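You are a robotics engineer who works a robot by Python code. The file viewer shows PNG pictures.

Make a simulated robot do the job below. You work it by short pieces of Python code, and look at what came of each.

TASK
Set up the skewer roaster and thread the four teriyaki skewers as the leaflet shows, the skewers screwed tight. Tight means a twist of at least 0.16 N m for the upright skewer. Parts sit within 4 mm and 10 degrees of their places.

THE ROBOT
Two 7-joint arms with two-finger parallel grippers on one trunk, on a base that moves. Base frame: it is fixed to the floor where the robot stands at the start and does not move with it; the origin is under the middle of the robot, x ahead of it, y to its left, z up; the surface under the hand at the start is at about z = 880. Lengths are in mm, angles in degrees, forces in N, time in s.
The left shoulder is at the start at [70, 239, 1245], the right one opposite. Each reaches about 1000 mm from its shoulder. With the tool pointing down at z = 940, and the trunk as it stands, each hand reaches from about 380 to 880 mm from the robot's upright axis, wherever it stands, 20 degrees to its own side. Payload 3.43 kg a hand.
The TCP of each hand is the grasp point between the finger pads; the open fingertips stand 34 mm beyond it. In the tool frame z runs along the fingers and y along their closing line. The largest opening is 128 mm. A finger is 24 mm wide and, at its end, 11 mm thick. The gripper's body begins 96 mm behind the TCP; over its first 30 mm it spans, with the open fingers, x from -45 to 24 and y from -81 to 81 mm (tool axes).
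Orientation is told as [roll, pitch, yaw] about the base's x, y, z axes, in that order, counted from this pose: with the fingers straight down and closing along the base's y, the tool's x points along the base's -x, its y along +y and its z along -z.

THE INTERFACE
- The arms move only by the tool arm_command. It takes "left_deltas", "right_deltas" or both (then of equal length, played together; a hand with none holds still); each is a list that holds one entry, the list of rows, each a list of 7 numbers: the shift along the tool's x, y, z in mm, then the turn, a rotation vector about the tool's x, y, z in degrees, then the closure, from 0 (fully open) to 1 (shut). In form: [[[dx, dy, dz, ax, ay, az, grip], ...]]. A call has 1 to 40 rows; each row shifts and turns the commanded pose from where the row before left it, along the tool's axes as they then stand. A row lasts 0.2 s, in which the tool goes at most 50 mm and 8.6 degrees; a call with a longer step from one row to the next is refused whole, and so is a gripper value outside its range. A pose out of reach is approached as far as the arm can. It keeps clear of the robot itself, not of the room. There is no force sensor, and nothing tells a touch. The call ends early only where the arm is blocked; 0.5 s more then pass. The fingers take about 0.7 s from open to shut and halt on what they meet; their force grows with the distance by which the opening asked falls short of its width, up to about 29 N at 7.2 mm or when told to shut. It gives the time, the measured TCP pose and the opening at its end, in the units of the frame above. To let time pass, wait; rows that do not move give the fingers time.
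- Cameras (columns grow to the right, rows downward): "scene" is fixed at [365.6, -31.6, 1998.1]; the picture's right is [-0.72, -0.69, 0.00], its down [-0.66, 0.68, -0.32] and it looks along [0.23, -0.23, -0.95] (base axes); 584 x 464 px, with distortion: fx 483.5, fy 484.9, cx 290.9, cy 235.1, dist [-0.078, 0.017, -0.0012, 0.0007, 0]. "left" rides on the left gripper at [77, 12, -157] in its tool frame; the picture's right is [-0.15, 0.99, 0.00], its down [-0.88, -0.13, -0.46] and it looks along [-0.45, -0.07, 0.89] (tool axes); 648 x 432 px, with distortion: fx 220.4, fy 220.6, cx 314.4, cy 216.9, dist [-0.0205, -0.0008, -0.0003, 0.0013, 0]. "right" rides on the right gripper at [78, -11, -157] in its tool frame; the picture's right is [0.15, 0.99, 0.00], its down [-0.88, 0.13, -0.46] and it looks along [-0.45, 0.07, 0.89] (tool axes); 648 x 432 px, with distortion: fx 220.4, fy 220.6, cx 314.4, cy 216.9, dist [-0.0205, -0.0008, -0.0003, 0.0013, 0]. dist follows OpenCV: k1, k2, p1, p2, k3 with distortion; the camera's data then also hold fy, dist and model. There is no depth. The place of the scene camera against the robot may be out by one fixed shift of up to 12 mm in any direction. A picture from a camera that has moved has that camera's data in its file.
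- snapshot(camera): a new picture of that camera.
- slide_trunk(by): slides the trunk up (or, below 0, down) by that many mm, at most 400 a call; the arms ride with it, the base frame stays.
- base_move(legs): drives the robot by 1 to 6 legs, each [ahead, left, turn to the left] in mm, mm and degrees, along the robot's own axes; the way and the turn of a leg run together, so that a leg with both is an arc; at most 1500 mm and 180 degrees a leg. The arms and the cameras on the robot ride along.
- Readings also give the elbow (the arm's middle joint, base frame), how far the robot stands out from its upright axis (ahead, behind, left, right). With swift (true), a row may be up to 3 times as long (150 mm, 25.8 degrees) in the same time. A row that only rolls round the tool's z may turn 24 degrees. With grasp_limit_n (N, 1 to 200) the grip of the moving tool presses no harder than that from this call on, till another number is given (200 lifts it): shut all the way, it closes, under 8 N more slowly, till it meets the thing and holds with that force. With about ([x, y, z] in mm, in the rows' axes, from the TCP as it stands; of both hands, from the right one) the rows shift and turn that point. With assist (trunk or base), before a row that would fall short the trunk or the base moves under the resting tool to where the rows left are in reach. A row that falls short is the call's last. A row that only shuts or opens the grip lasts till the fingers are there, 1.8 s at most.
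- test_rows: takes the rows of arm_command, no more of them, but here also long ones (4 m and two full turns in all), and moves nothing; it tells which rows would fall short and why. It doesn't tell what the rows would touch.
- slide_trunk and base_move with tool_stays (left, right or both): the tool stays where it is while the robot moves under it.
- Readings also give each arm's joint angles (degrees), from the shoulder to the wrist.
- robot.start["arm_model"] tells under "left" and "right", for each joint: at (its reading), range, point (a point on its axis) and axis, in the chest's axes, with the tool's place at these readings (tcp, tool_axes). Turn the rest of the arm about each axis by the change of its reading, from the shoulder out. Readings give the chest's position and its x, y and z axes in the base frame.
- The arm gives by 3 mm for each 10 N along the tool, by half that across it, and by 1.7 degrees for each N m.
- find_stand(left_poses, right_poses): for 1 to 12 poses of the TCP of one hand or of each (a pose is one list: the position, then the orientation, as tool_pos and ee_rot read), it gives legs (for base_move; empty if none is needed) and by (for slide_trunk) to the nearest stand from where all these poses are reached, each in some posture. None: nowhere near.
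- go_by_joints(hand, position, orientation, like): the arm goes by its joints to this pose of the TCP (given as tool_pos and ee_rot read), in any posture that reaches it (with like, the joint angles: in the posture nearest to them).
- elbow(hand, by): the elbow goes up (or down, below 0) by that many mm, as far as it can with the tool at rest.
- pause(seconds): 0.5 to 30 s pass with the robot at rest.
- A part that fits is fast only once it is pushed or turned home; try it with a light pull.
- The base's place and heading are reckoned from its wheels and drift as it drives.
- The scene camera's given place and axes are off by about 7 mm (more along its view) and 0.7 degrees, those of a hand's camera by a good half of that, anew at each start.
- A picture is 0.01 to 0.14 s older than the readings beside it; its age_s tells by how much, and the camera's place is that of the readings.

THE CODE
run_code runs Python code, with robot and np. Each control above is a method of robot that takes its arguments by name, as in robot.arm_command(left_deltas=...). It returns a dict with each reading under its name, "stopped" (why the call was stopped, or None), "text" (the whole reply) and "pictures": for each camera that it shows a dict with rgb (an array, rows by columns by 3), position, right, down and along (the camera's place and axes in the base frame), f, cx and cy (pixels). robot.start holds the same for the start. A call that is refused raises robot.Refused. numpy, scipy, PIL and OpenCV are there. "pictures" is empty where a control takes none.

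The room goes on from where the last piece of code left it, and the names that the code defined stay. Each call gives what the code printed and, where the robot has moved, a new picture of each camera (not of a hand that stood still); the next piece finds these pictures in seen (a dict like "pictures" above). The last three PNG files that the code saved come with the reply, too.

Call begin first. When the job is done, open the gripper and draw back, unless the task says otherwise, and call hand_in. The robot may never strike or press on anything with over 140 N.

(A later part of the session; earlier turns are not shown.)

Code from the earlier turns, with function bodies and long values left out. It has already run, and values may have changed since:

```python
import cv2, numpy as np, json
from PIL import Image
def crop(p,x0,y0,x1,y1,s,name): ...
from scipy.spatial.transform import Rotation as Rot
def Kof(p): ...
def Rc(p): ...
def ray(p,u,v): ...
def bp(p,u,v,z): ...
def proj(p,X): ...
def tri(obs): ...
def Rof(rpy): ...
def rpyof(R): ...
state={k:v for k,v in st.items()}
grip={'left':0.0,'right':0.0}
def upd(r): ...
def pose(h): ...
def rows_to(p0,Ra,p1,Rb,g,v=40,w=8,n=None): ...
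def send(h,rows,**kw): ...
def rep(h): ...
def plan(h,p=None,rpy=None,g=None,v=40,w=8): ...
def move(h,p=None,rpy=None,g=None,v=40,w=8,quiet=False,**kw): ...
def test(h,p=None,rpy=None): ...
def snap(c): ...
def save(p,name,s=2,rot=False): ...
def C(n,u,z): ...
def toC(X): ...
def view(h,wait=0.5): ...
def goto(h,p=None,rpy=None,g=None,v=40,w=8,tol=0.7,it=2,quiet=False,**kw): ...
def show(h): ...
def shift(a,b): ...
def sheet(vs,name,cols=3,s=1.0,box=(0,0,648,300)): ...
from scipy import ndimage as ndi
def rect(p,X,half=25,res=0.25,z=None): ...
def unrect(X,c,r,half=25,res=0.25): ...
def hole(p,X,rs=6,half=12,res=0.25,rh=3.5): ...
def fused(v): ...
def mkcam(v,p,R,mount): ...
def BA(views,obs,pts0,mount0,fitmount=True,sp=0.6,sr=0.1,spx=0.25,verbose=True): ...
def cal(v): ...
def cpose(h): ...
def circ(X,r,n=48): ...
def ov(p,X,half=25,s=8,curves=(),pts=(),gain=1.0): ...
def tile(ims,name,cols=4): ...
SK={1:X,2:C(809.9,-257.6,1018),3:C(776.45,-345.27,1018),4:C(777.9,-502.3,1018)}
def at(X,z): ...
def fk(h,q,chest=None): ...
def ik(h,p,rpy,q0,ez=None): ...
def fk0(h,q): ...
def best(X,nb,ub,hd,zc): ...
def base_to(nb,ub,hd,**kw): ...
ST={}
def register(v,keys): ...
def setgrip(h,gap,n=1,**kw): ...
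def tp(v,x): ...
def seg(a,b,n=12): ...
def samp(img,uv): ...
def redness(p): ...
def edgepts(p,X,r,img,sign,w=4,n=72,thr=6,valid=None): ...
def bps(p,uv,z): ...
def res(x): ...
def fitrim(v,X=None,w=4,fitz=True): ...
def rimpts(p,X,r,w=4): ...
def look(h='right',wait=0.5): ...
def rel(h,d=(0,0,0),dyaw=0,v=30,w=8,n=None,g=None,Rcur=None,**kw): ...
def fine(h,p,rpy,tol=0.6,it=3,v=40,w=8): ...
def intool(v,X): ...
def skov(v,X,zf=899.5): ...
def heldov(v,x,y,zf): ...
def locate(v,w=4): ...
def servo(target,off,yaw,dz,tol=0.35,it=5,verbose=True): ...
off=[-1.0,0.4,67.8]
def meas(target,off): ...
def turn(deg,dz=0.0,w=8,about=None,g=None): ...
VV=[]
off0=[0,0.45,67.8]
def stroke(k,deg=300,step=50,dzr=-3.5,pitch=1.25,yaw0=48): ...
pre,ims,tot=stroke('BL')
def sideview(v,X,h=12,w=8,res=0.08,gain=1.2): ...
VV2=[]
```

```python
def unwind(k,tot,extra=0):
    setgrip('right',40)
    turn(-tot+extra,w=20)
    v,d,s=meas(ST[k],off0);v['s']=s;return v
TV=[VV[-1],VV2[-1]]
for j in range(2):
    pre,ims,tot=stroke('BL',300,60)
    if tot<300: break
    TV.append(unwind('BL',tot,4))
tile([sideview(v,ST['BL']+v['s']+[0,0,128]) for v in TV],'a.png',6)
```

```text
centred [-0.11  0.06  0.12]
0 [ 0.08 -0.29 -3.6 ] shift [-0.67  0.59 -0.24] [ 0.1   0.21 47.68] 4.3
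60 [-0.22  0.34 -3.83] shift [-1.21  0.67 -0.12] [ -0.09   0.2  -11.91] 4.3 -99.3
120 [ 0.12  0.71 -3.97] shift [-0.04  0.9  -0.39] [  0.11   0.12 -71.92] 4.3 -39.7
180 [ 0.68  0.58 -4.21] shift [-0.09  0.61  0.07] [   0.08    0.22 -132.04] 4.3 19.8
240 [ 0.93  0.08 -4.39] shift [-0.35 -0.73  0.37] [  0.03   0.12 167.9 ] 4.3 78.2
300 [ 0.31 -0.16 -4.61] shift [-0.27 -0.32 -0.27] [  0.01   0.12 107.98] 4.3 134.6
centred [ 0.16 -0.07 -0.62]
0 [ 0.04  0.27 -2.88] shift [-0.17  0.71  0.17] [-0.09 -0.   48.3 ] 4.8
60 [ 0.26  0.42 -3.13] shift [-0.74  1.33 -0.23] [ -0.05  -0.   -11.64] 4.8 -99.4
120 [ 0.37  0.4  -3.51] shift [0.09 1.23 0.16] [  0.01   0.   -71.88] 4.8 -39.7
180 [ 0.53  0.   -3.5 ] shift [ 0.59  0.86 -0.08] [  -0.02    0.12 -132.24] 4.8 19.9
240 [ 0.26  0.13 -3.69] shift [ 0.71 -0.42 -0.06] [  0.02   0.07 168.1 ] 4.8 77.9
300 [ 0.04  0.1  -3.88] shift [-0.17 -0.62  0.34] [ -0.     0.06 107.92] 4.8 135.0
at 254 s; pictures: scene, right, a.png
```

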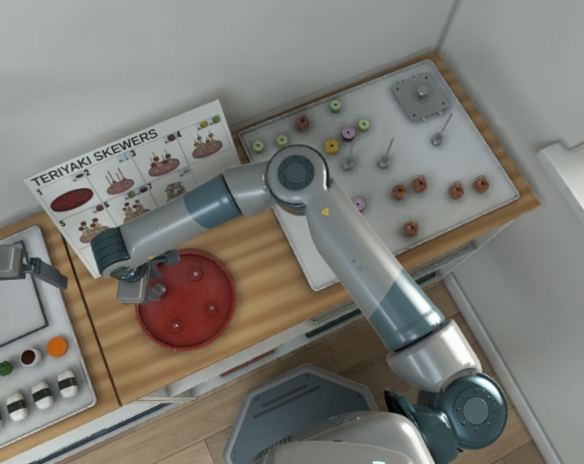

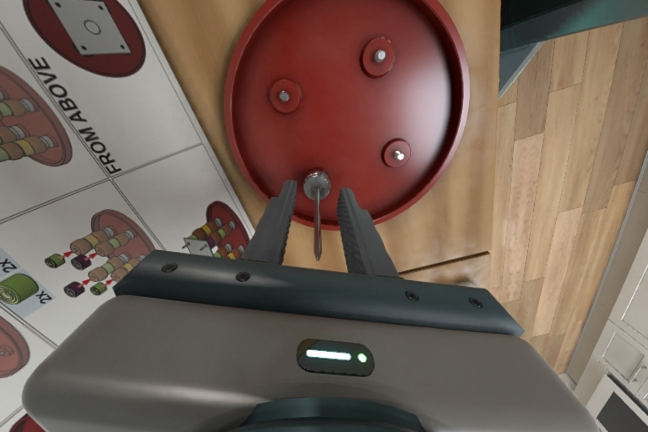

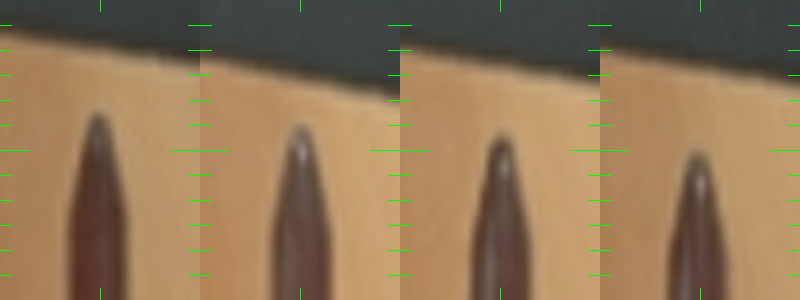

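```python
pre,ims,tot=stroke('BL',300,30)
TV.append(unwind('BL',tot,4))
tile([sideview(v,ST['BL']+v['s']+[0,0,128]) for v in TV],'a.png',6)
```

```text
centred [ 0.19 -0.25 -0.2 ]
0 [ 0.02  0.62 -3.45] shift [-0.62 -0.27 -0.49] [-0.05  0.13 48.24] 4.6
30 [ 0.1   0.68 -3.46] shift [-0.81  0.07 -0.14] [ 0.02  0.14 18.21] 4.6 -129.1
60 [ 0.42  0.51 -3.67] shift [-0.82  0.34 -0.52] [ -0.02   0.14 -11.75] 4.6 -99.4
90 [ 0.51  0.42 -3.84] shift [-0.66  0.93 -0.02] [ -0.05   0.16 -41.84] 4.6 -69.5
120 [ 0.52  0.34 -4.08] shift [-0.68  0.63 -0.  ] [ -0.05   0.11 -71.96] 4.6 -39.4
150 [ 0.47  0.14 -3.87] shift [-0.11  0.   -0.19] [   0.11    0.19 -101.88] 4.6 -9.5
180 [ 0.27 -0.01 -4.4 ] shift [-0.83  0.74  0.31] [   0.09    0.15 -131.83] 4.3 20.0
210 [ 0.23  0.01 -4.07] shift [-0.14  0.52 -0.63] [   0.02    0.15 -161.7 ] 4.3 49.4
240 [-0.17  0.53 -3.23] shift [-0.27  0.27 -0.81] [ -0.03   0.21 168.31] 4.3 78.8
270 [-1.09  0.66 -4.  ] shift [-0.45 -0.05 -0.38] [  0.05   0.06 138.42] 4.5 107.4
300 [-0.04  0.27 -4.26] shift [-0.63  0.29 -0.21] [ -0.03   0.24 108.05] 4.2 136.5
at 280 s; pictures: scene, a.png
```

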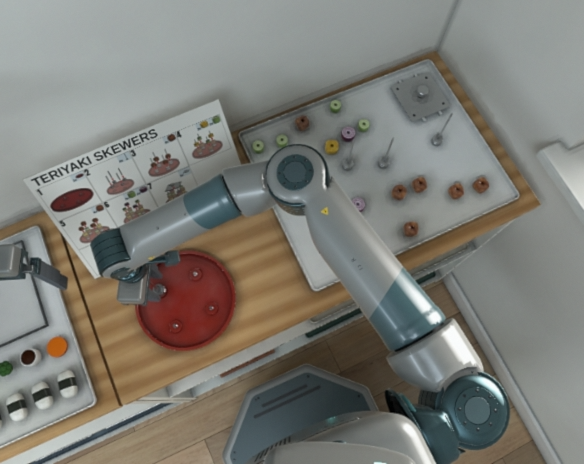

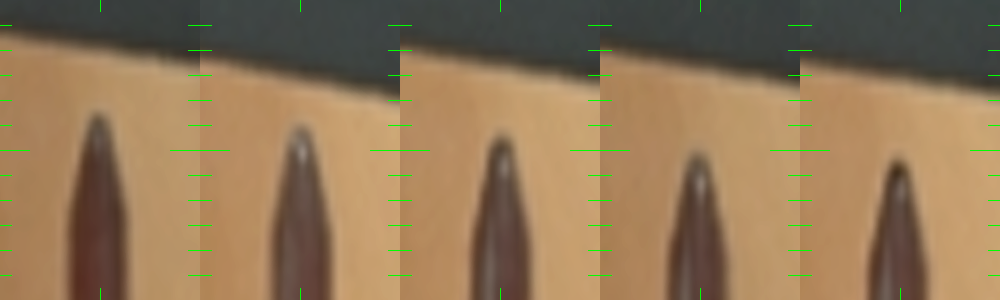

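```python
offT=[0,0.45,34.0]   # fingertip level
v,err=servo(ST['BL'],offT,20,10,tol=0.4)
for dz in (3,2,2,2):
    rel('right',[0,0,-dz]);v,d,s=meas(ST['BL'],offT);print('tips-stud',toC(d),rpyof(v['tR']))
v['s']=s;X=ST['BL']+s
tile([ov(v,X,32,9,[circ(X+[0,0,7],14),circ(X+[0,0,-8],14)],[],1.5)],'a.png')
```

```text
servo [  0.4   -0.34 -19.8 ] ang [  0.16   0.15 -24.  ] shift [-0.52  0.63 -0.2 ] 59 0.22
 servo [-0.3  -0.14 -0.7 ] ang [ 0.02 -0.03 -0.16] shift [-0.83  1.16 -0.17] 61 0.16
tips-stud [ 0.5  -0.19  7.58] [-0.06  0.09 20.11]
tips-stud [ 0.47 -0.31  5.45] [-0.    0.07 20.11]
tips-stud [ 0.35 -0.71  3.7 ] [-0.    0.1  20.16]
tips-stud [ 0.6  -0.23  2.02] [-0.    0.08 20.12]
at 288 s; pictures: scene, right, a.png
```

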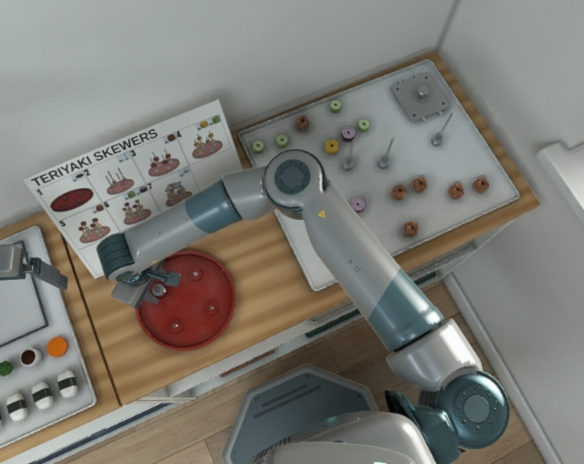

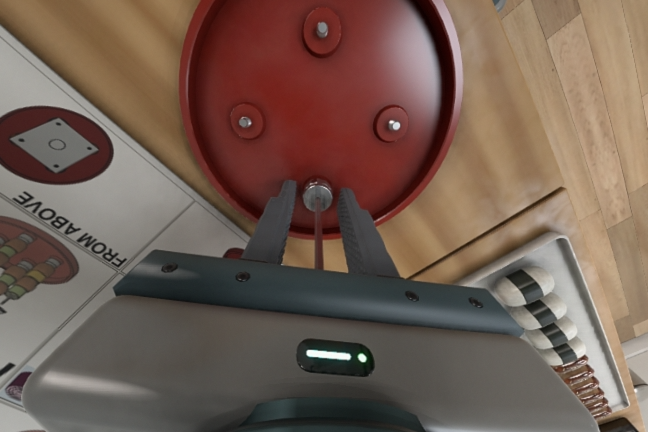

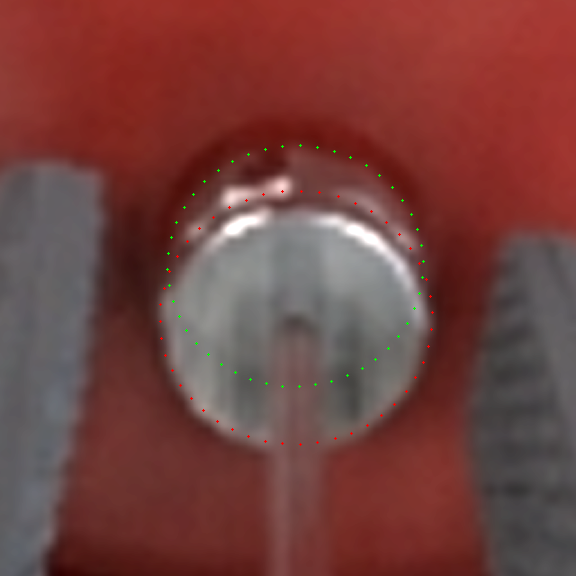

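```python
rel('right',[0,0,-1.8])
def yawlog(k,n,step,y0,tot=0,stop=None):
    out=[]
    for i in range(n):
        turn(step,w=5);tot+=step
        v,d,s=meas(ST[k],offT);lag=(rpyof(v['tR'])[2]-(y0-tot)+180)%360-180;out.append(lag)
        print(tot,'lag',round(lag,2),'tips',toC(d),'shift',toC(s),state['right_finger_gap'])
        if np.linalg.norm(s[:2])>2.5 or (stop is not None and lag>stop): break
    return tot,out
v,d,s=meas(ST['BL'],offT);y0=rpyof(v['tR'])[2];print(toC(d),y0)
tot,l0=yawlog('BL',4,5,y0)
setgrip('right',0,grasp_limit_n=12);rep('right')
v,d,s=meas(ST['BL'],offT);print(toC(d),rpyof(v['tR'])[2]-(y0-tot))
tot,l1=yawlog('BL',8,4,y0,tot,stop=np.mean(l0)+0.65)
```

```text
[ 0.33 -0.18  0.01] 20.129267597409875
5 lag -0.02 tips [ 0.06 -0.35 -0.02] shift [-0.54  0.11  0.01] 40.3
10 lag -0.05 tips [ 0.86 -0.42 -0.47] shift [-1.02  0.57  0.21] 40.3
15 lag 0.16 tips [ 0.34 -0.6  -0.49] shift [-1.12 -0.03 -1.2 ] 40.3
20 lag 0.11 tips [ 0.79 -0.27 -0.62] shift [-1.13  1.44 -0.47] 40.3
right [749.2, 21.1, 935.9] [-0.1, 0.0, 0.2] gap 27.7 q [92.6, -6.3, -104.8, 84.5, -86.1, 75.2, -111.0] el [594.8, -275.0, 1257.0] t 295.4
[ 0.11  0.52 -0.71] 0.18337712577917215
24 lag -0.04 tips [-0.34  0.17 -0.72] shift [-1.74  1.    0.33] 27.7
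28 lag 0.27 tips [-0.48  0.25 -0.64] shift [-1.48  1.6  -0.26] 27.7
32 lag 0.12 tips [-0.34  0.38 -0.78] shift [-1.02  0.97 -0.86] 27.1
36 lag -0.01 tips [ 0.    0.39 -0.77] shift [-1.28  0.77 -0.39] 27.1
40 lag 0.14 tips [ 0.58  0.46 -0.78] shift [-0.89  0.45 -0.69] 27.1
44 lag 0.28 tips [ 0.31  0.41 -0.62] shift [-1.13  0.28 -0.8 ] 27.1
48 lag 0.35 tips [ 0.79  0.34 -0.78] shift [-1.47 -0.   -0.28] 27.1
52 lag 0.14 tips [ 0.6   0.32 -0.61] shift [-0.63  0.4  -0.55] 27.4
at 306 s; pictures: scene, right
```

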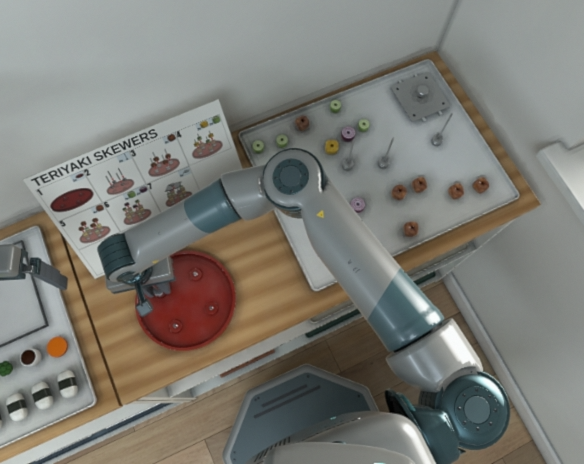

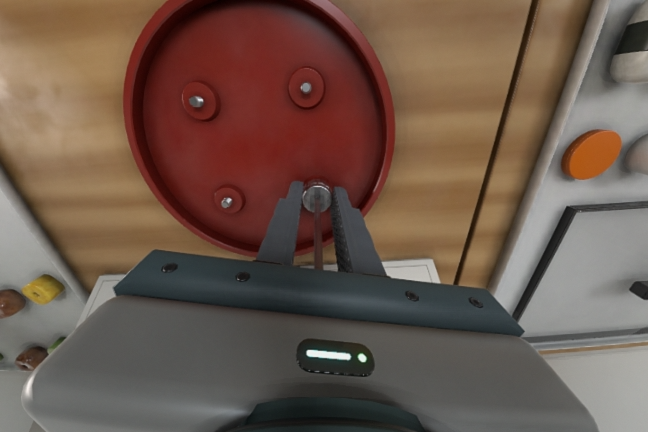

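```python
def gmask(v):
    m=np.zeros((432,648),np.uint8);m[4:240,4:644]=255;m[150:,225:415]=0;return m
def relmotion(a,b,zpl=885):
    A=cv2.cvtColor(a['rgb'],cv2.COLOR_RGB2GRAY);B=cv2.cvtColor(b['rgb'],cv2.COLOR_RGB2GRAY)
    def hp(x):
        x=np.log(x.astype(np.float32)+10);x=cv2.GaussianBlur(x,(0,0),1.0);return x-cv2.GaussianBlur(x,(0,0),6)
    A=hp(A);B=hp(B);gx=cv2.Sobel(A,cv2.CV_32F,1,0)/8;gy=cv2.Sobel(A,cv2.CV_32F,0,1)/8
    g=np.hypot(gx,gy)*(gmask(a)>0);ys,xs=np.nonzero(g>np.percentile(g[g>0],88))
    uv=np.c_[xs,ys].astype(float);P=bps(a,uv,zpl);ia=A[ys,xs]
    Bs=ndi.spline_filter(B,3)
    M=(a['tR'].T@(a['position']-a['tp']),a['tR'].T@Rc(a))
    def f(x):
        cb=mkcam(a,a['tp']+x[:3],Rot.from_rotvec(np.radians(x[3:])).as_matrix()@a['tR'],M)
        Y=(P-cb['position'])@Rc(cb);xn=Y[:,:2]/Y[:,2:];r2=(xn**2).sum(1,keepdims=True);k=a['dist']
        xd=xn*(1+k[0]*r2+k[1]*r2**2)+np.c_[2*k[2]*xn[:,0]*xn[:,1]+k[3]*(r2[:,0]+2*xn[:,0]**2),k[2]*(r2[:,0]+2*xn[:,1]**2)+2*k[3]*xn[:,0]*xn[:,1]]
        return ndi.map_coordinates(Bs,[xd[:,1]*a['fy']+a['cy'],xd[:,0]*a['f']+a['cx']],order=3,prefilter=False,mode='nearest')-ia
    x=np.r_[b['tp']-a['tp'],np.degrees(Rot.from_matrix(b['tR']@a['tR'].T).as_rotvec())]
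    for it in range(8):
        r=f(x);J=np.array([(f(x+0.01*e)-r)/0.01 for e in np.eye(6)]).T
        w=1/np.sqrt(1+(r/0.02)**2);x=x-np.linalg.lstsq(J*w[:,None],r*w,rcond=None)[0]
    return x
va=look();vb=look();print('still',np.round(relmotion(va,vb),3).tolist())
setgrip('right',40);vc=look();print('release',np.round(relmotion(va,vc),3).tolist())
vd=look(wait=1.5);print('later',np.round(relmotion(va,vd),3).tolist())
prev=vd
for i in range(3):
    turn(1.0);x=look();print('free +1',np.round(relmotion(prev,x),3).tolist());prev=x
setgrip('right',0,grasp_limit_n=12);x=look();print('grip',np.round(relmotion(prev,x),3).tolist());prev=x
for i in range(6):
    turn(1.0);x=look();print('held +1',np.round(relmotion(prev,x),3).tolist(),state['right_finger_gap']);prev=x
setgrip('right',40);x=look();print('release',np.round(relmotion(prev,x),3).tolist())
```

```text
still [0.005, -0.004, 0.002, 0.001, 0.002, -0.005]
release [-0.18, -1.248, -0.267, -0.026, 0.096, -0.003]
later [-0.147, -1.182, -0.221, -0.023, 0.094, 0.001]
free +1 [-0.17, -0.245, 0.656, -0.035, 0.051, -1.008]
free +1 [0.453, 0.296, -0.052, -0.408, -0.284, -1.014]
free +1 [-0.062, 0.692, -0.172, -0.068, 0.054, -1.008]
grip [0.352, 0.284, -0.086, 0.359, -0.038, 0.089]
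held +1 [0.083, -0.05, -0.04, 0.099, 0.054, -0.839] 27.4
held +1 [-0.279, 0.142, -0.058, 0.027, -0.053, -1.095] 27.4
held +1 [-0.119, 0.071, -0.03, 0.081, 0.05, -0.871] 27.4
held +1 [0.07, -0.077, -0.066, 0.056, 0.001, -1.053] 27.4
held +1 [-0.162, 0.201, 0.053, -0.347, 0.076, -1.263] 27.4
held +1 [0.191, -0.018, -0.018, 0.104, 0.009, -0.859] 27.4
release [-0.343, -0.339, -0.257, -0.314, -0.125, -0.421]
at 322 s; pictures: scene, right
```

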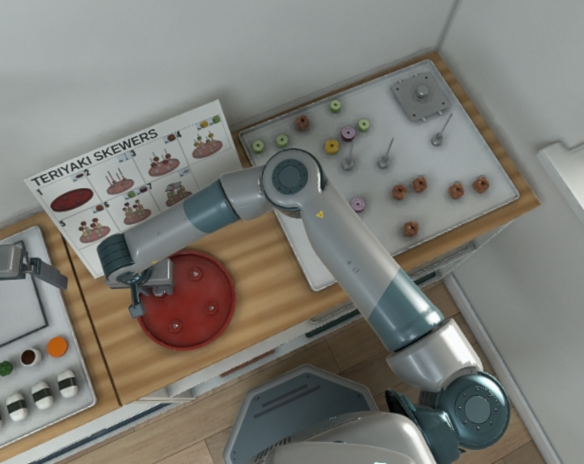

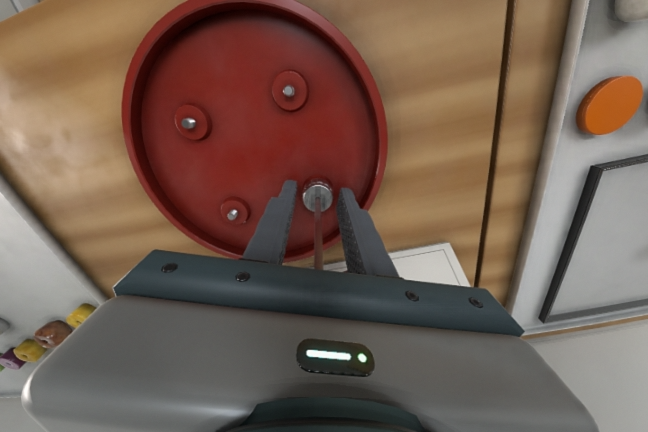

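```python
def relmotion(a,b,zpl=885,ret=False):
    A0=cv2.cvtColor(a['rgb'],cv2.COLOR_RGB2GRAY);B0=cv2.cvtColor(b['rgb'],cv2.COLOR_RGB2GRAY)
    M=(a['tR'].T@(a['position']-a['tp']),a['tR'].T@Rc(a))
    x=np.r_[b['tp']-a['tp'],np.degrees(Rot.from_matrix(b['tR']@a['tR'].T).as_rotvec())]
    for sg in (2.5,1.0):
        def hp(x):
            x=np.log(x.astype(np.float32)+10);x=cv2.GaussianBlur(x,(0,0),sg);return x-cv2.GaussianBlur(x,(0,0),6)
        A=hp(A0);B=hp(B0);gx=cv2.Sobel(A,cv2.CV_32F,1,0)/8;gy=cv2.Sobel(A,cv2.CV_32F,0,1)/8
        m=gmask(a);m[:14]=0;m[:,:14]=0;m[:,-14:]=0;m[225:]=0
        g=np.hypot(gx,gy)*(m>0);ys,xs=np.nonzero(g>np.percentile(g[g>0],88))
        uv=np.c_[xs,ys].astype(float);P=bps(a,uv,zpl);ia=A[ys,xs]
        Bs=ndi.spline_filter(B,3)
        def f(x):
            cb=mkcam(a,a['tp']+x[:3],Rot.from_rotvec(np.radians(x[3:])).as_matrix()@a['tR'],M)
            Y=(P-cb['position'])@Rc(cb);xn=Y[:,:2]/Y[:,2:];r2=(xn**2).sum(1,keepdims=True);k=a['dist']
            xd=xn*(1+k[0]*r2+k[1]*r2**2)+np.c_[2*k[2]*xn[:,0]*xn[:,1]+k[3]*(r2[:,0]+2*xn[:,0]**2),k[2]*(r2[:,0]+2*xn[:,1]**2)+2*k[3]*xn[:,0]*xn[:,1]]
            return ndi.map_coordinates(Bs,[xd[:,1]*a['fy']+a['cy'],xd[:,0]*a['f']+a['cx']],order=3,prefilter=False,mode='nearest')-ia
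        for it in range(15):
            r=f(x);J=np.array([(f(x+0.01*e)-r)/0.01 for e in np.eye(6)]).T
            w=1/np.sqrt(1+(r/0.04)**2);dx=np.linalg.lstsq(J*w[:,None],r*w,rcond=None)[0];x=x-dx
            if np.abs(dx).max()<0.002: break
    return np.r_[x,np.std(f(x))*100]
def twisttest(N,steps):
    prev=look();acc=0
    setgrip('right',0,grasp_limit_n=N);x=look();m=relmotion(prev,x);acc+=m[5];print('grip',np.round(m,2).tolist());prev=x
    for a in steps:
        r=turn(a,w=4);x=look(wait=0);m=relmotion(prev,x);acc+=m[5]+a;print('held',a,np.round(m,2).tolist(),'lag',round(acc,2),state['right_finger_gap'],'dish',toC(locate(x)[0])[:2],list(r['pictures']));prev=x
        if np.linalg.norm(locate(x)[0][:2])>3.5: break
    x=look(wait=1.0);m=relmotion(prev,x);acc+=m[5];print('wait',np.round(m,2).tolist(),round(acc,2));prev=x
    setgrip('right',40);x=look();m=relmotion(prev,x);acc+=m[5];print('release',np.round(m,2).tolist(),round(acc,2))
twisttest(20,[1,1,1,2,2,2,2,2])
```

```text
grip [0.05, 0.55, -0.09, 0.03, 0.11, -0.02, 1.78]
held 1 [0.07, -0.07, 0.01, 0.08, 0.05, -0.2, 1.54] lag 0.78 27.4 dish [-0.29  0.36] []
held 1 [0.24, -0.27, -0.03, 0.17, 0.01, -1.29, 2.18] lag 0.49 27.4 dish [-0.89  0.56] []
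held 1 [-0.3, 0.32, -0.03, -0.3, -0.41, -0.96, 2.36] lag 0.54 27.0 dish [-0.92  0.41] []
held 2 [0.25, -0.13, -0.11, 0.11, 0.04, -2.12, 2.8] lag 0.42 27.0 dish [-0.5   0.98] []
held 2 [-0.29, 0.23, -0.08, 0.02, -0.03, -1.97, 2.88] lag 0.45 26.9 dish [-0.9   1.02] []
held 2 [-0.2, 0.12, -0.08, 0.01, -0.08, -2.31, 3.1] lag 0.15 26.8 dish [-0.91  0.65] []
held 2 [0.2, -0.23, -0.08, 0.07, 0.01, -1.76, 2.68] lag 0.38 26.8 dish [-0.52 -0.21] []
held 2 [-0.22, 0.17, -0.12, 0.05, -0.04, -1.98, 2.86] lag 0.4 26.7 dish [-0.69  0.13] []
wait [0.0, 0.01, -0.02, 0.01, 0.01, -0.08, 1.34] 0.32
release [-0.03, -0.88, -0.13, -0.03, 0.09, -0.5, 2.04] -0.18
at 331 s; pictures: scene, right
```

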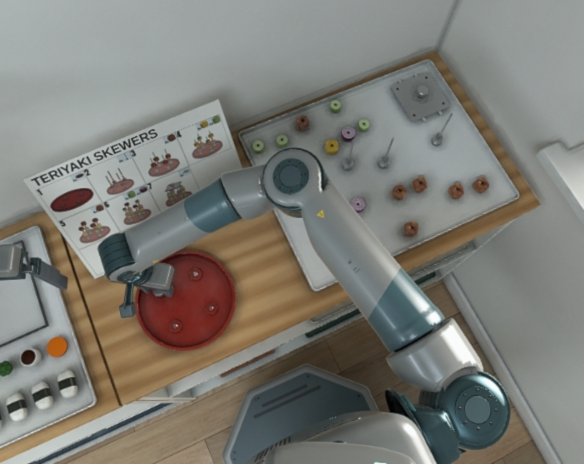

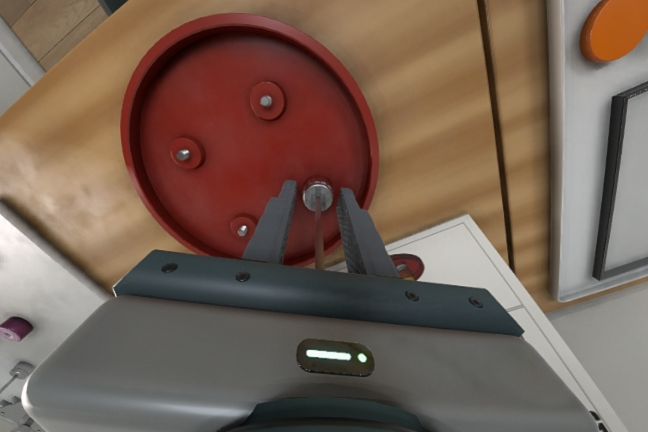

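```python
rel('right',[0,0,150],v=30,grasp_limit_n=200)
def travel(X,yaw,z=1090,v=45):
    p,R=pose('right');y0=rpyof(R)[2]
    r=move('right',at(X,z),[0,0,yaw],v=v,quiet=True);rep('right');print('   elbow C',toC(state['right_elbow']));return r
def approach_sk(k,yaw):
    travel(SK[k],yaw)
    v=fine('right',at(SK[k],1075),[0,0,yaw],tol=1.5,it=1)
    rel('right',[0,0,-115]);
    v=fine('right',at(SK[k],957),[0,0,yaw],tol=1.0,it=1)
    X=SK[k]
    a=skov(v,X);a.append(cv2.resize(sideview(v,at(X,1019.5)),(300,450)))
    Image.fromarray(np.hstack(a)).save('a.png');print(intool(v,X));return v
v=approach_sk(2,-50)
```

```text
right [670.4, -527.8, 1094.3] [0.1, -0.2, -49.8] gap 39.9 q [104.9, 51.0, -99.8, 89.0, -80.9, 91.7, -113.5] el [330.8, -590.9, 1316.4] t 335.9
   elbow C [ 518.31 -435.82 1316.4 ]
fine err [-0.39  0.15 -0.19] 0.17 its 1
fine err [ 0.88 -0.51  0.08] 0.21 its 1
[ -1.06   0.35 -62.08]
at 341 s; pictures: scene, right, a.png
```

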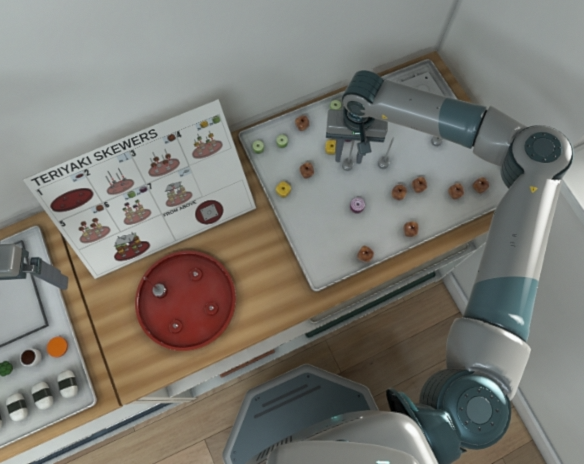

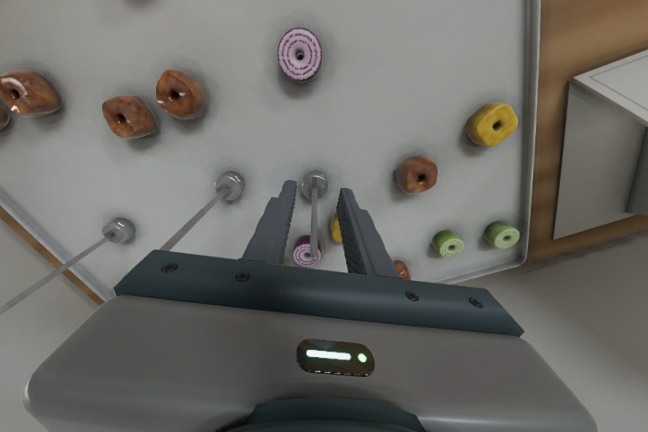

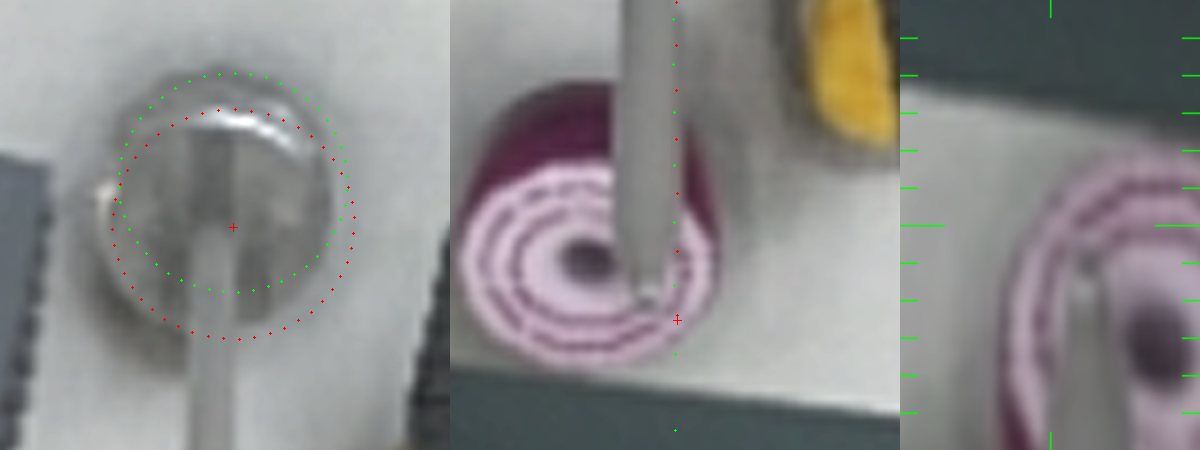

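```python
def grab_sk(dx,dy,v):
    send('right',[[dx,dy,float(v['tp'][2]-952.3),0,0,0,grip['right']]])
    va=look();X=tp(va,[0,0.5,52.8])
    ims=heldov(va,0,0.5,52.8)
    setgrip('right',14);setgrip('right',0,grasp_limit_n=200)
    v0=look();z0=v0['tp'][2]
    rel('right',[0,0,20],v=10);rel('right',[0,0,40],v=20)
    v=look();rep('right')
    tile(ims+heldov(v,0,0.5,52.5),'a.png');print('z at grip',va['tp'][2],z0);return (va['tp'][2]+z0)/2
zg=grab_sk(0,-2.4,v)
```

```text
right [665.9, -528.0, 1013.3] [-0.1, 0.0, -49.9] gap 4.3 q [99.0, 51.8, -102.6, 91.2, -84.7, 84.3, -112.4] el [331.0, -597.1, 1281.6] t 346.9
z at grip 952.3544005482513 952.2840309522971
at 347 s; pictures: scene, right, a.png
```

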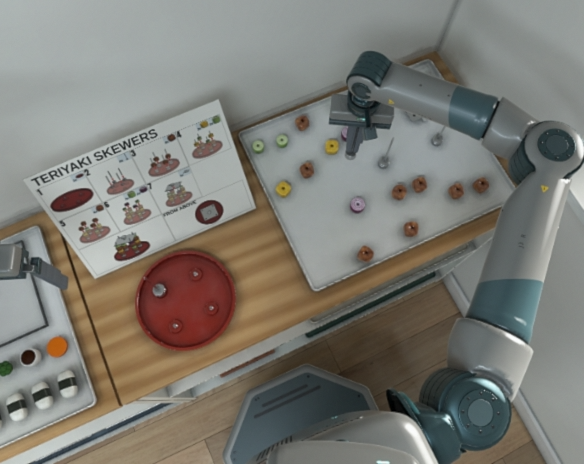

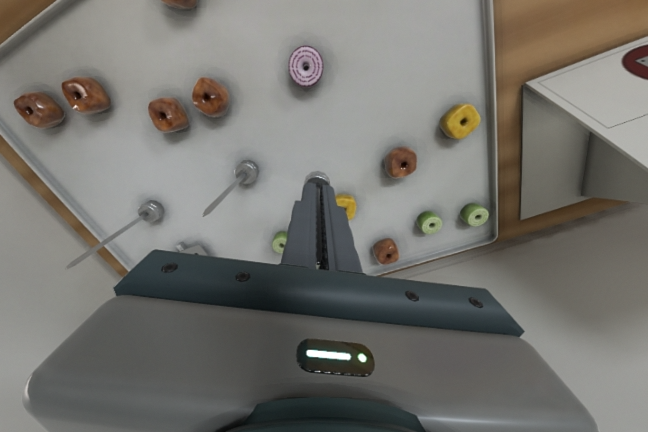

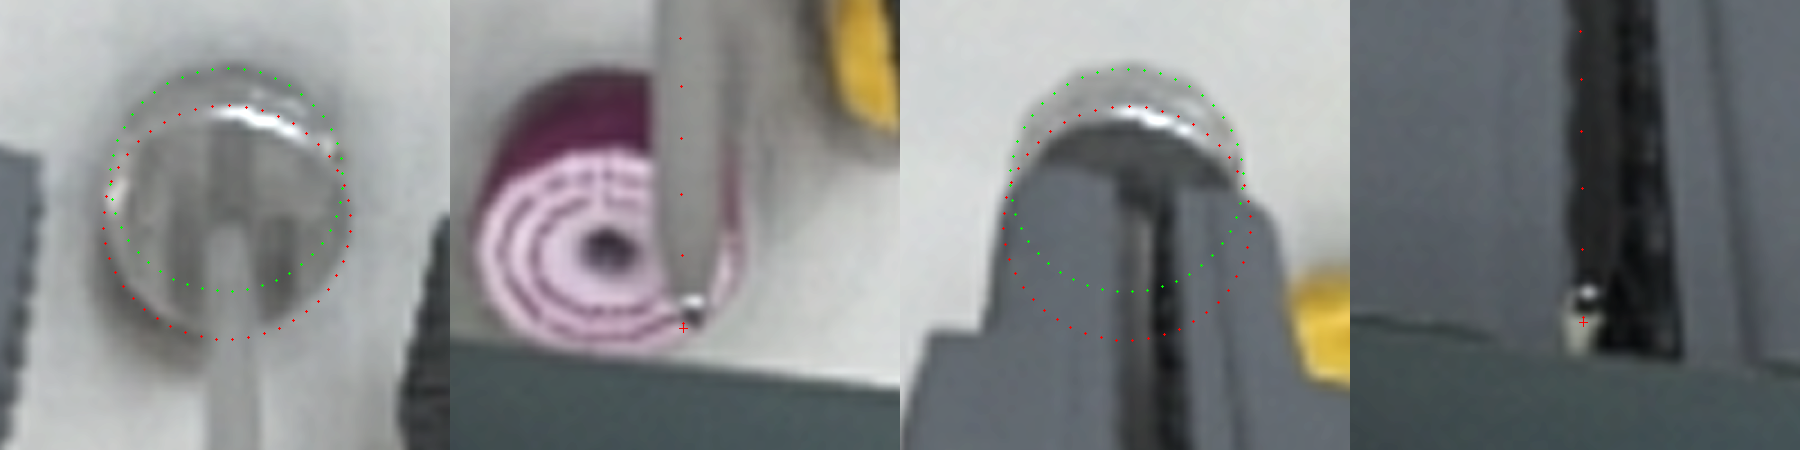

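```python
def to_stud(k,off):
    p,R=pose('right');rel('right',[0,0,1120-p[2]],v=40)
    travel(ST[k],45,1120)
    rel('right',[0,0,-90],v=35)
    v=look();s,n,e=locate(v)
    ims=[ov(v,ST[j]+s,22,9,[circ(ST[j]+s,4,16),circ(ST[j]+s+[0,0,-8],14)],[],1.5) for j in ST]
    tile(ims,'a.png')
    v,err=servo(ST[k],off,45,5)
    return v
off=[0.5,0.5,67.8]
v=to_stud('FL',off)
```

```text
right [667.5, 44.5, 1121.7] [-0.2, -0.3, 45.0] gap 4.3 q [105.5, -4.0, -87.7, 98.3, -75.1, 88.8, -143.3] el [580.2, -286.7, 1359.1] t 351.4
   elbow C [ 644.09  -63.11 1359.1 ]
 servo [ -2.06   0.79 -55.86] ang [-0.05  0.26 -0.06] shift [-1.64  0.46 -0.03] 104 0.18
 servo [-0.76 -0.3  -0.29] ang [-0.02  0.29 -0.06] shift [-1.5  -0.58 -0.47] 103 0.14
 servo [-0.28  0.09 -0.1 ] ang [-0.08  0.26 -0.  ] shift [-2.32 -0.85 -0.36] 103 0.14
at 357 s; pictures: scene, right, a.png
```

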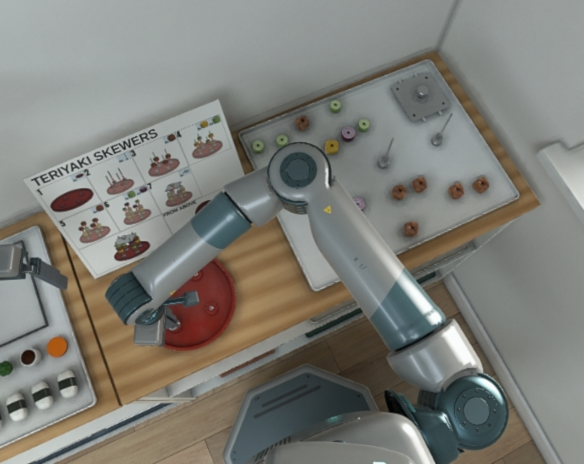

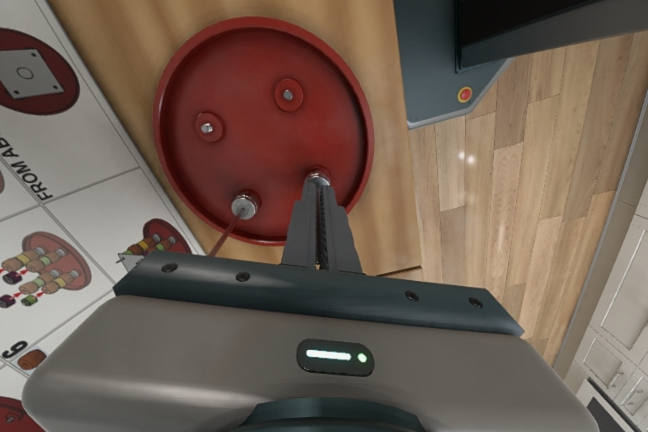

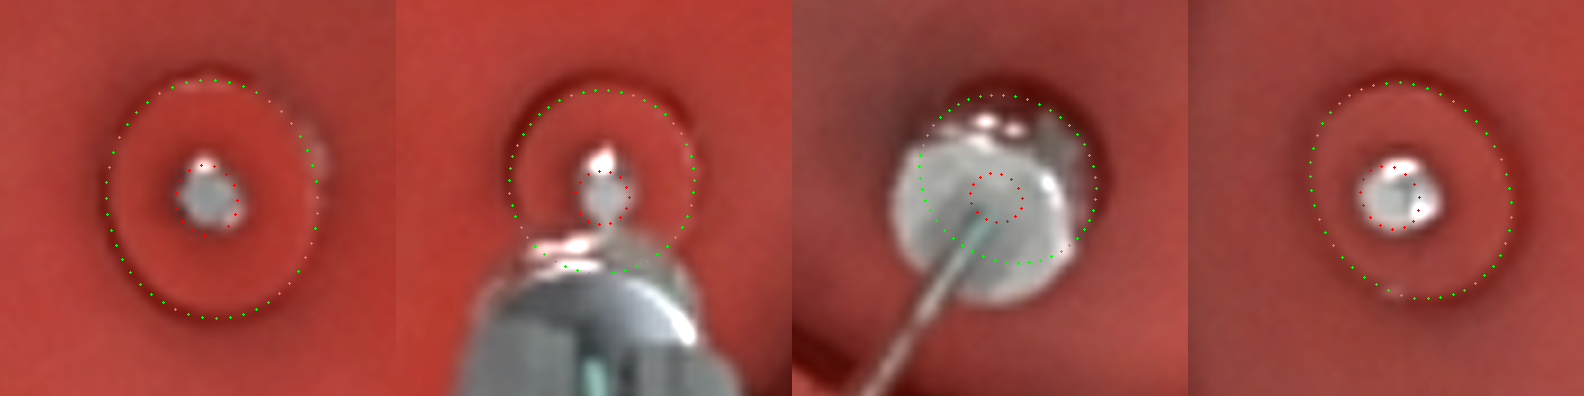

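```python
def start_thread(k,off):
    v,d,s0=meas(ST[k],off);cmd=d[2]
    for dz in (3,2.5,2,1.5,1.5):
        rel('right',[0,0,-dz]);cmd-=dz
        v,d,s=meas(ST[k],off);print('cmd',round(cmd,1),'foot-stud',toC(d))
    if d[2]>-2.5 or np.linalg.norm(d[:2])>1.6: print('NOT IN');return False
    tot=0
    for i in range(6):
        r=turn(50,0.2,w=10,about=[off[0],off[1],0]);tot+=50
        v,d,s=meas(ST[k],off);print(tot,toC(d),'shift',toC(s),state['right_finger_gap'],state['right_joint angles'][6])
        if r['stopped'] or np.linalg.norm((s-s0)[:2])>3: print('ABORT');return False
    zb=d[2]
    for dz in (2.5,2.5):
        rel('right',[0,0,dz]);v,d,s=meas(ST[k],off);print('pull',toC(d))
    ok=d[2]-zb<0.8
    rel('right',[0,0,-3]);return ok
ok=start_thread('FL',off);print(ok)
```

```text
cmd 2.2 foot-stud [-0.47 -0.48  2.74]
cmd -0.3 foot-stud [ 0.18 -0.29  0.5 ]
cmd -2.3 foot-stud [-0.22  0.32 -1.74]
cmd -3.8 foot-stud [-0.66  0.45 -3.42]
cmd -5.3 foot-stud [-0.66  0.4  -3.43]
50 [-0.2   0.1  -3.64] shift [-2.71  0.18  0.06] 4.3 -90.2
100 [ 0.04 -0.31 -3.83] shift [-1.76  0.05 -0.76] 4.3 -40.1
150 [-0.2  -0.82 -3.95] shift [-1.73 -0.36 -0.05] 4.3 10.1
200 [-0.98 -0.9  -4.05] shift [-0.84  0.01 -0.05] 4.3 60.0
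250 [-1.27 -0.32 -4.33] shift [-1.51 -1.51 -0.63] 4.3 109.8
300 [-1.38  0.09 -4.54] shift [-1.26 -1.87 -0.08] 4.3 159.3
pull [-1.3   0.07 -4.55]
pull [-1.18  0.14 -4.58]
True
at 377 s; pictures: scene, right
```

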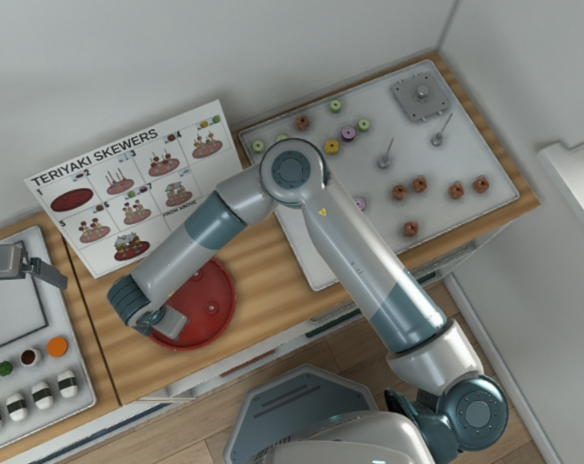

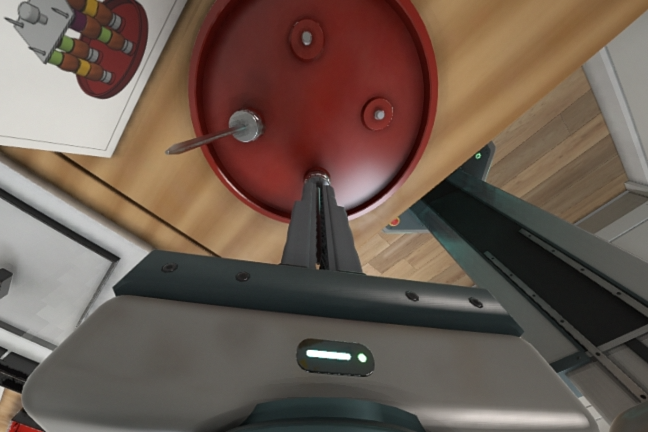

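```python
def stroke(k,deg=300,step=60,dzr=-3.5,pitch=1.25,yaw0=48):
    v,err=servo(ST[k],off0,yaw0,dzr,tol=0.4,verbose=False)
    setgrip('right',12);setgrip('right',0,grasp_limit_n=200)
    v,d,s0=meas(ST[k],off0);log=[(0,round(d[2],1),state['right_finger_gap'])]
    tot=0
    while tot<deg:
        r=turn(step,pitch*step/360,w=10);tot+=step
        v,d,s=meas(ST[k],off0);log.append((tot,round(d[2],1),state['right_finger_gap']))
        if r['stopped'] or np.linalg.norm((s-s0)[:2])>3: print('ABORT',toC(s));break
    print([(a,float(b),c_) for a,b,c_ in log],'shift',toC(s),'j7',state['right_joint angles'][6])
    return tot
def rundown(k,n,yaw0,first=300):
    TV=[]
    if first: TV.append(unwind(k,first,0))
    for j in range(n):
        tot=stroke(k,yaw0=yaw0)
        if tot<300: break
        TV.append(unwind(k,tot,0))
    tile([sideview(v,ST[k]+v['s']+[0,0,128]) for v in TV],'a.png',6);return TV
TV=rundown('FL',4,50)
```

```text
[(0, -3.3, 4.3), (60, -3.7, 4.3), (120, -3.8, 4.3), (180, -3.8, 4.3), (240, -4.0, 4.3), (300, -4.5, 4.3)] shift [-1.26 -0.38 -0.31] j7 154.0
[(0, -3.4, 4.9), (60, -3.7, 4.9), (120, -3.8, 4.9), (180, -4.0, 4.9), (240, -4.3, 4.9), (300, -4.5, 4.9)] shift [-1.08 -1.04  0.19] j7 153.8
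[(0, -3.2, 4.3), (60, -3.5, 4.3), (120, -3.6, 4.3), (180, -3.8, 4.3), (240, -3.9, 4.3), (300, -4.2, 4.3)] shift [-1.55 -0.93 -0.35] j7 154.2
[(0, -2.8, 4.3), (60, -3.2, 4.3), (120, -3.3, 4.3), (180, -3.3, 4.3), (240, -3.4, 4.4), (300, -3.8, 4.4)] shift [-1.03 -0.65  0.  ] j7 154.4
at 465 s; pictures: scene, right, a.png
```

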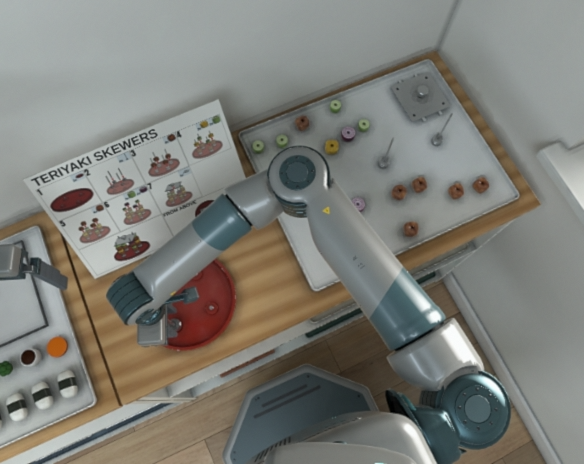

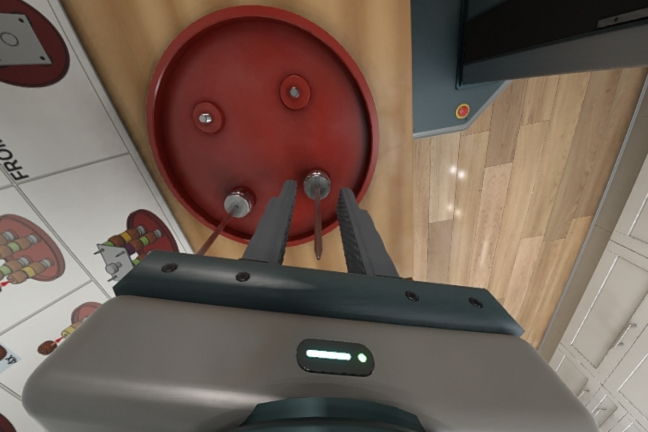

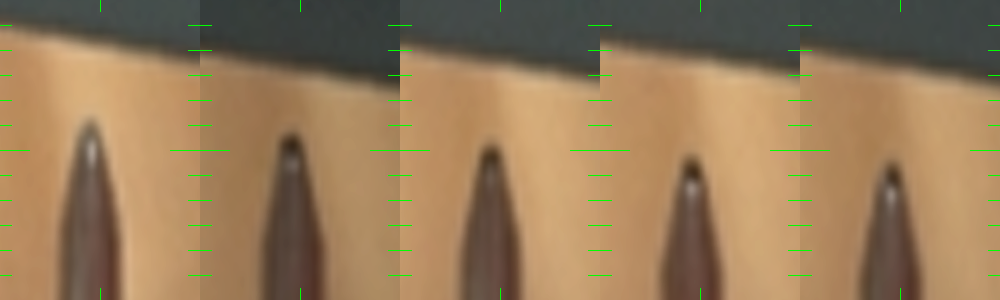

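```python
def tighten(k,yaw=38,N=20,steps=(1,1,2,2,2,4,4,4,2,1)):
    v,err=servo(ST[k],offT,yaw,8,tol=0.5,verbose=False)
    v,err=servo(ST[k],offT,yaw,2.5,tol=0.5,verbose=False)
    v,d,s=meas(ST[k],offT);rel('right',[0,0,-(d[2]+0.2)])
    turn(2);v,d,s=meas(ST[k],offT);print('tips',toC(d))
    s0=s
    prev=look();acc=0
    setgrip('right',0,grasp_limit_n=N);x=look();m=relmotion(prev,x);acc+=m[5];prev=x;lags=[]
    for a in steps:
        r=turn(a,w=4);x=look(wait=0);m=relmotion(prev,x);acc+=m[5]+a;lags.append((a,round(float(acc),2),state['right_finger_gap']));prev=x
        if np.linalg.norm((locate(x)[0]-s0)[:2])>3: print('dish moved');break
    print(lags)
    setgrip('right',40);x=look();m=relmotion(prev,x);acc+=m[5];print('spring-back',round(m[5],2),'end',round(acc,2),'dish',toC(locate(x)[0]))
tighten('FL')
```

```text
tips [ 0.29 -0.86 -0.64]
[(1, 0.48, 27.1), (1, 0.54, 27.1), (2, 0.59, 27.0), (2, 0.57, 26.7), (2, 0.91, 26.7), (4, 0.84, 26.7), (4, 1.02, 26.7), (4, 1.46, 26.7), (2, 1.4, 26.7), (1, 1.53, 27.1)]
spring-back -0.51 end 1.02 dish [-1.14 -0.57  0.18]
at 484 s; pictures: scene, right
```

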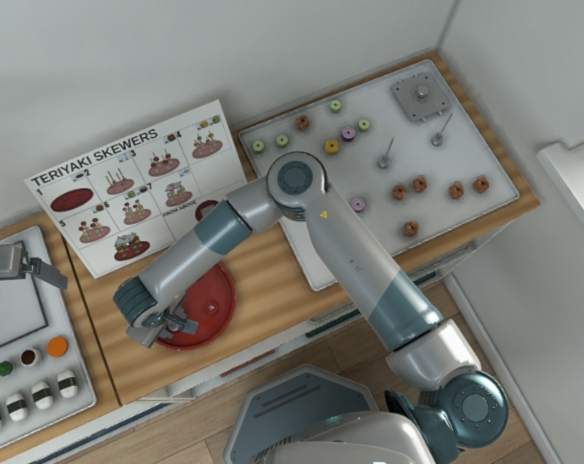

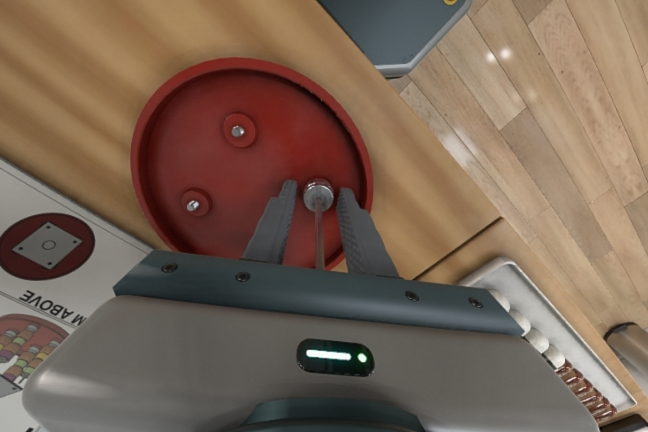

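```python
rel('right',[0,0,160],v=30,grasp_limit_n=200)
v=approach_sk(3,-50)
```

```text
right [608.6, -596.6, 1088.5] [-0.1, -0.1, -49.9] gap 39.8 q [104.2, 60.3, -97.3, 90.1, -83.2, 95.0, -121.2] el [269.6, -615.0, 1293.9] t 489.6
   elbow C [ 469.58 -480.   1293.9 ]
fine err [ 0.22 -1.25 -1.1 ] 0.13 its 1
fine err [1.29 1.39 0.96] 0.35 its 1
[  0.45   2.05 -62.96]
at 495 s; pictures: scene, right, a.png
```

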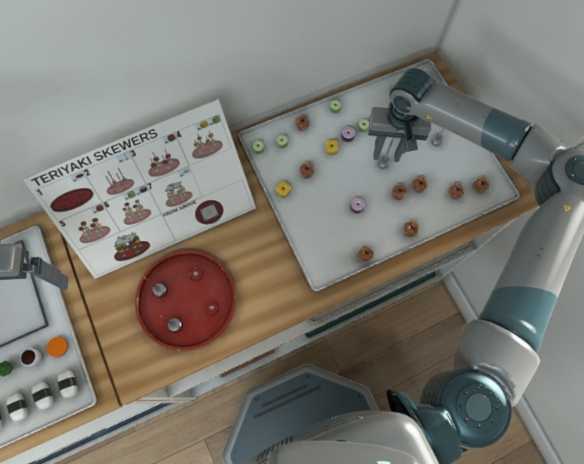

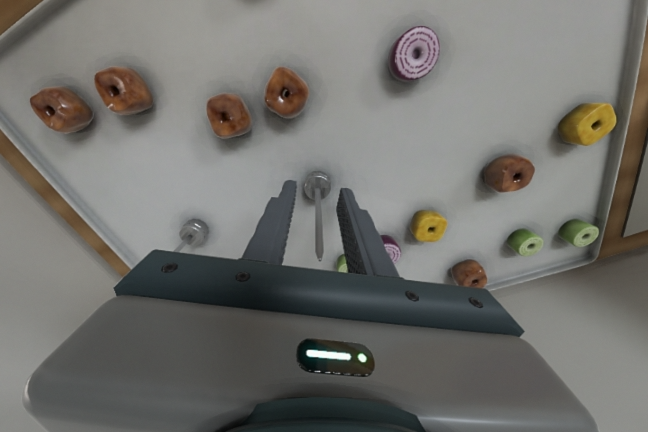

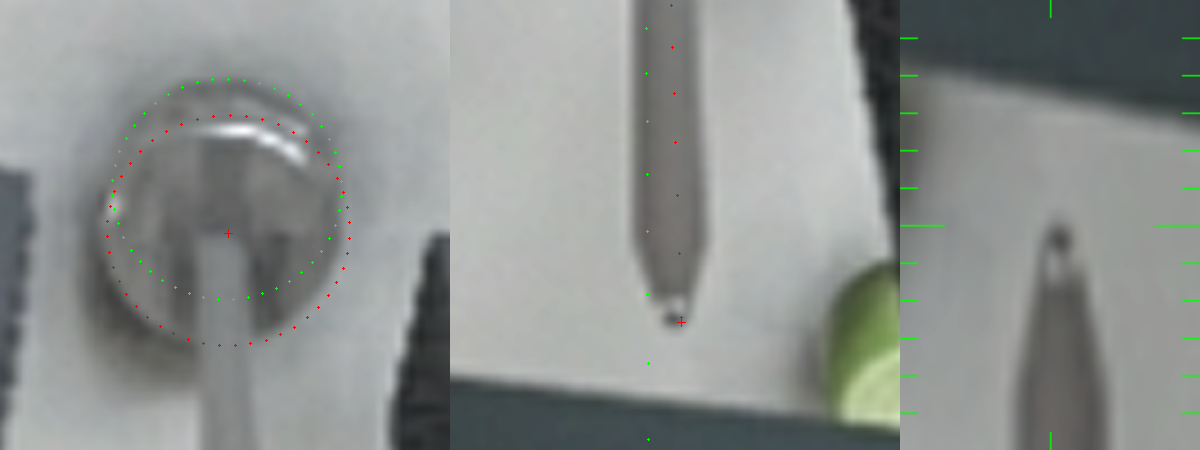

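```python
zg=grab_sk(0.4,0.9,v)
```

```text
right [606.0, -595.4, 1012.7] [0.1, 0.3, -50.3] gap 4.6 q [95.3, 61.6, -96.8, 91.8, -87.4, 87.7, -120.4] el [262.4, -619.5, 1262.6] t 499.9
z at grip 952.6039581752437 952.2119638940801
at 500 s; pictures: scene, right, a.png
```

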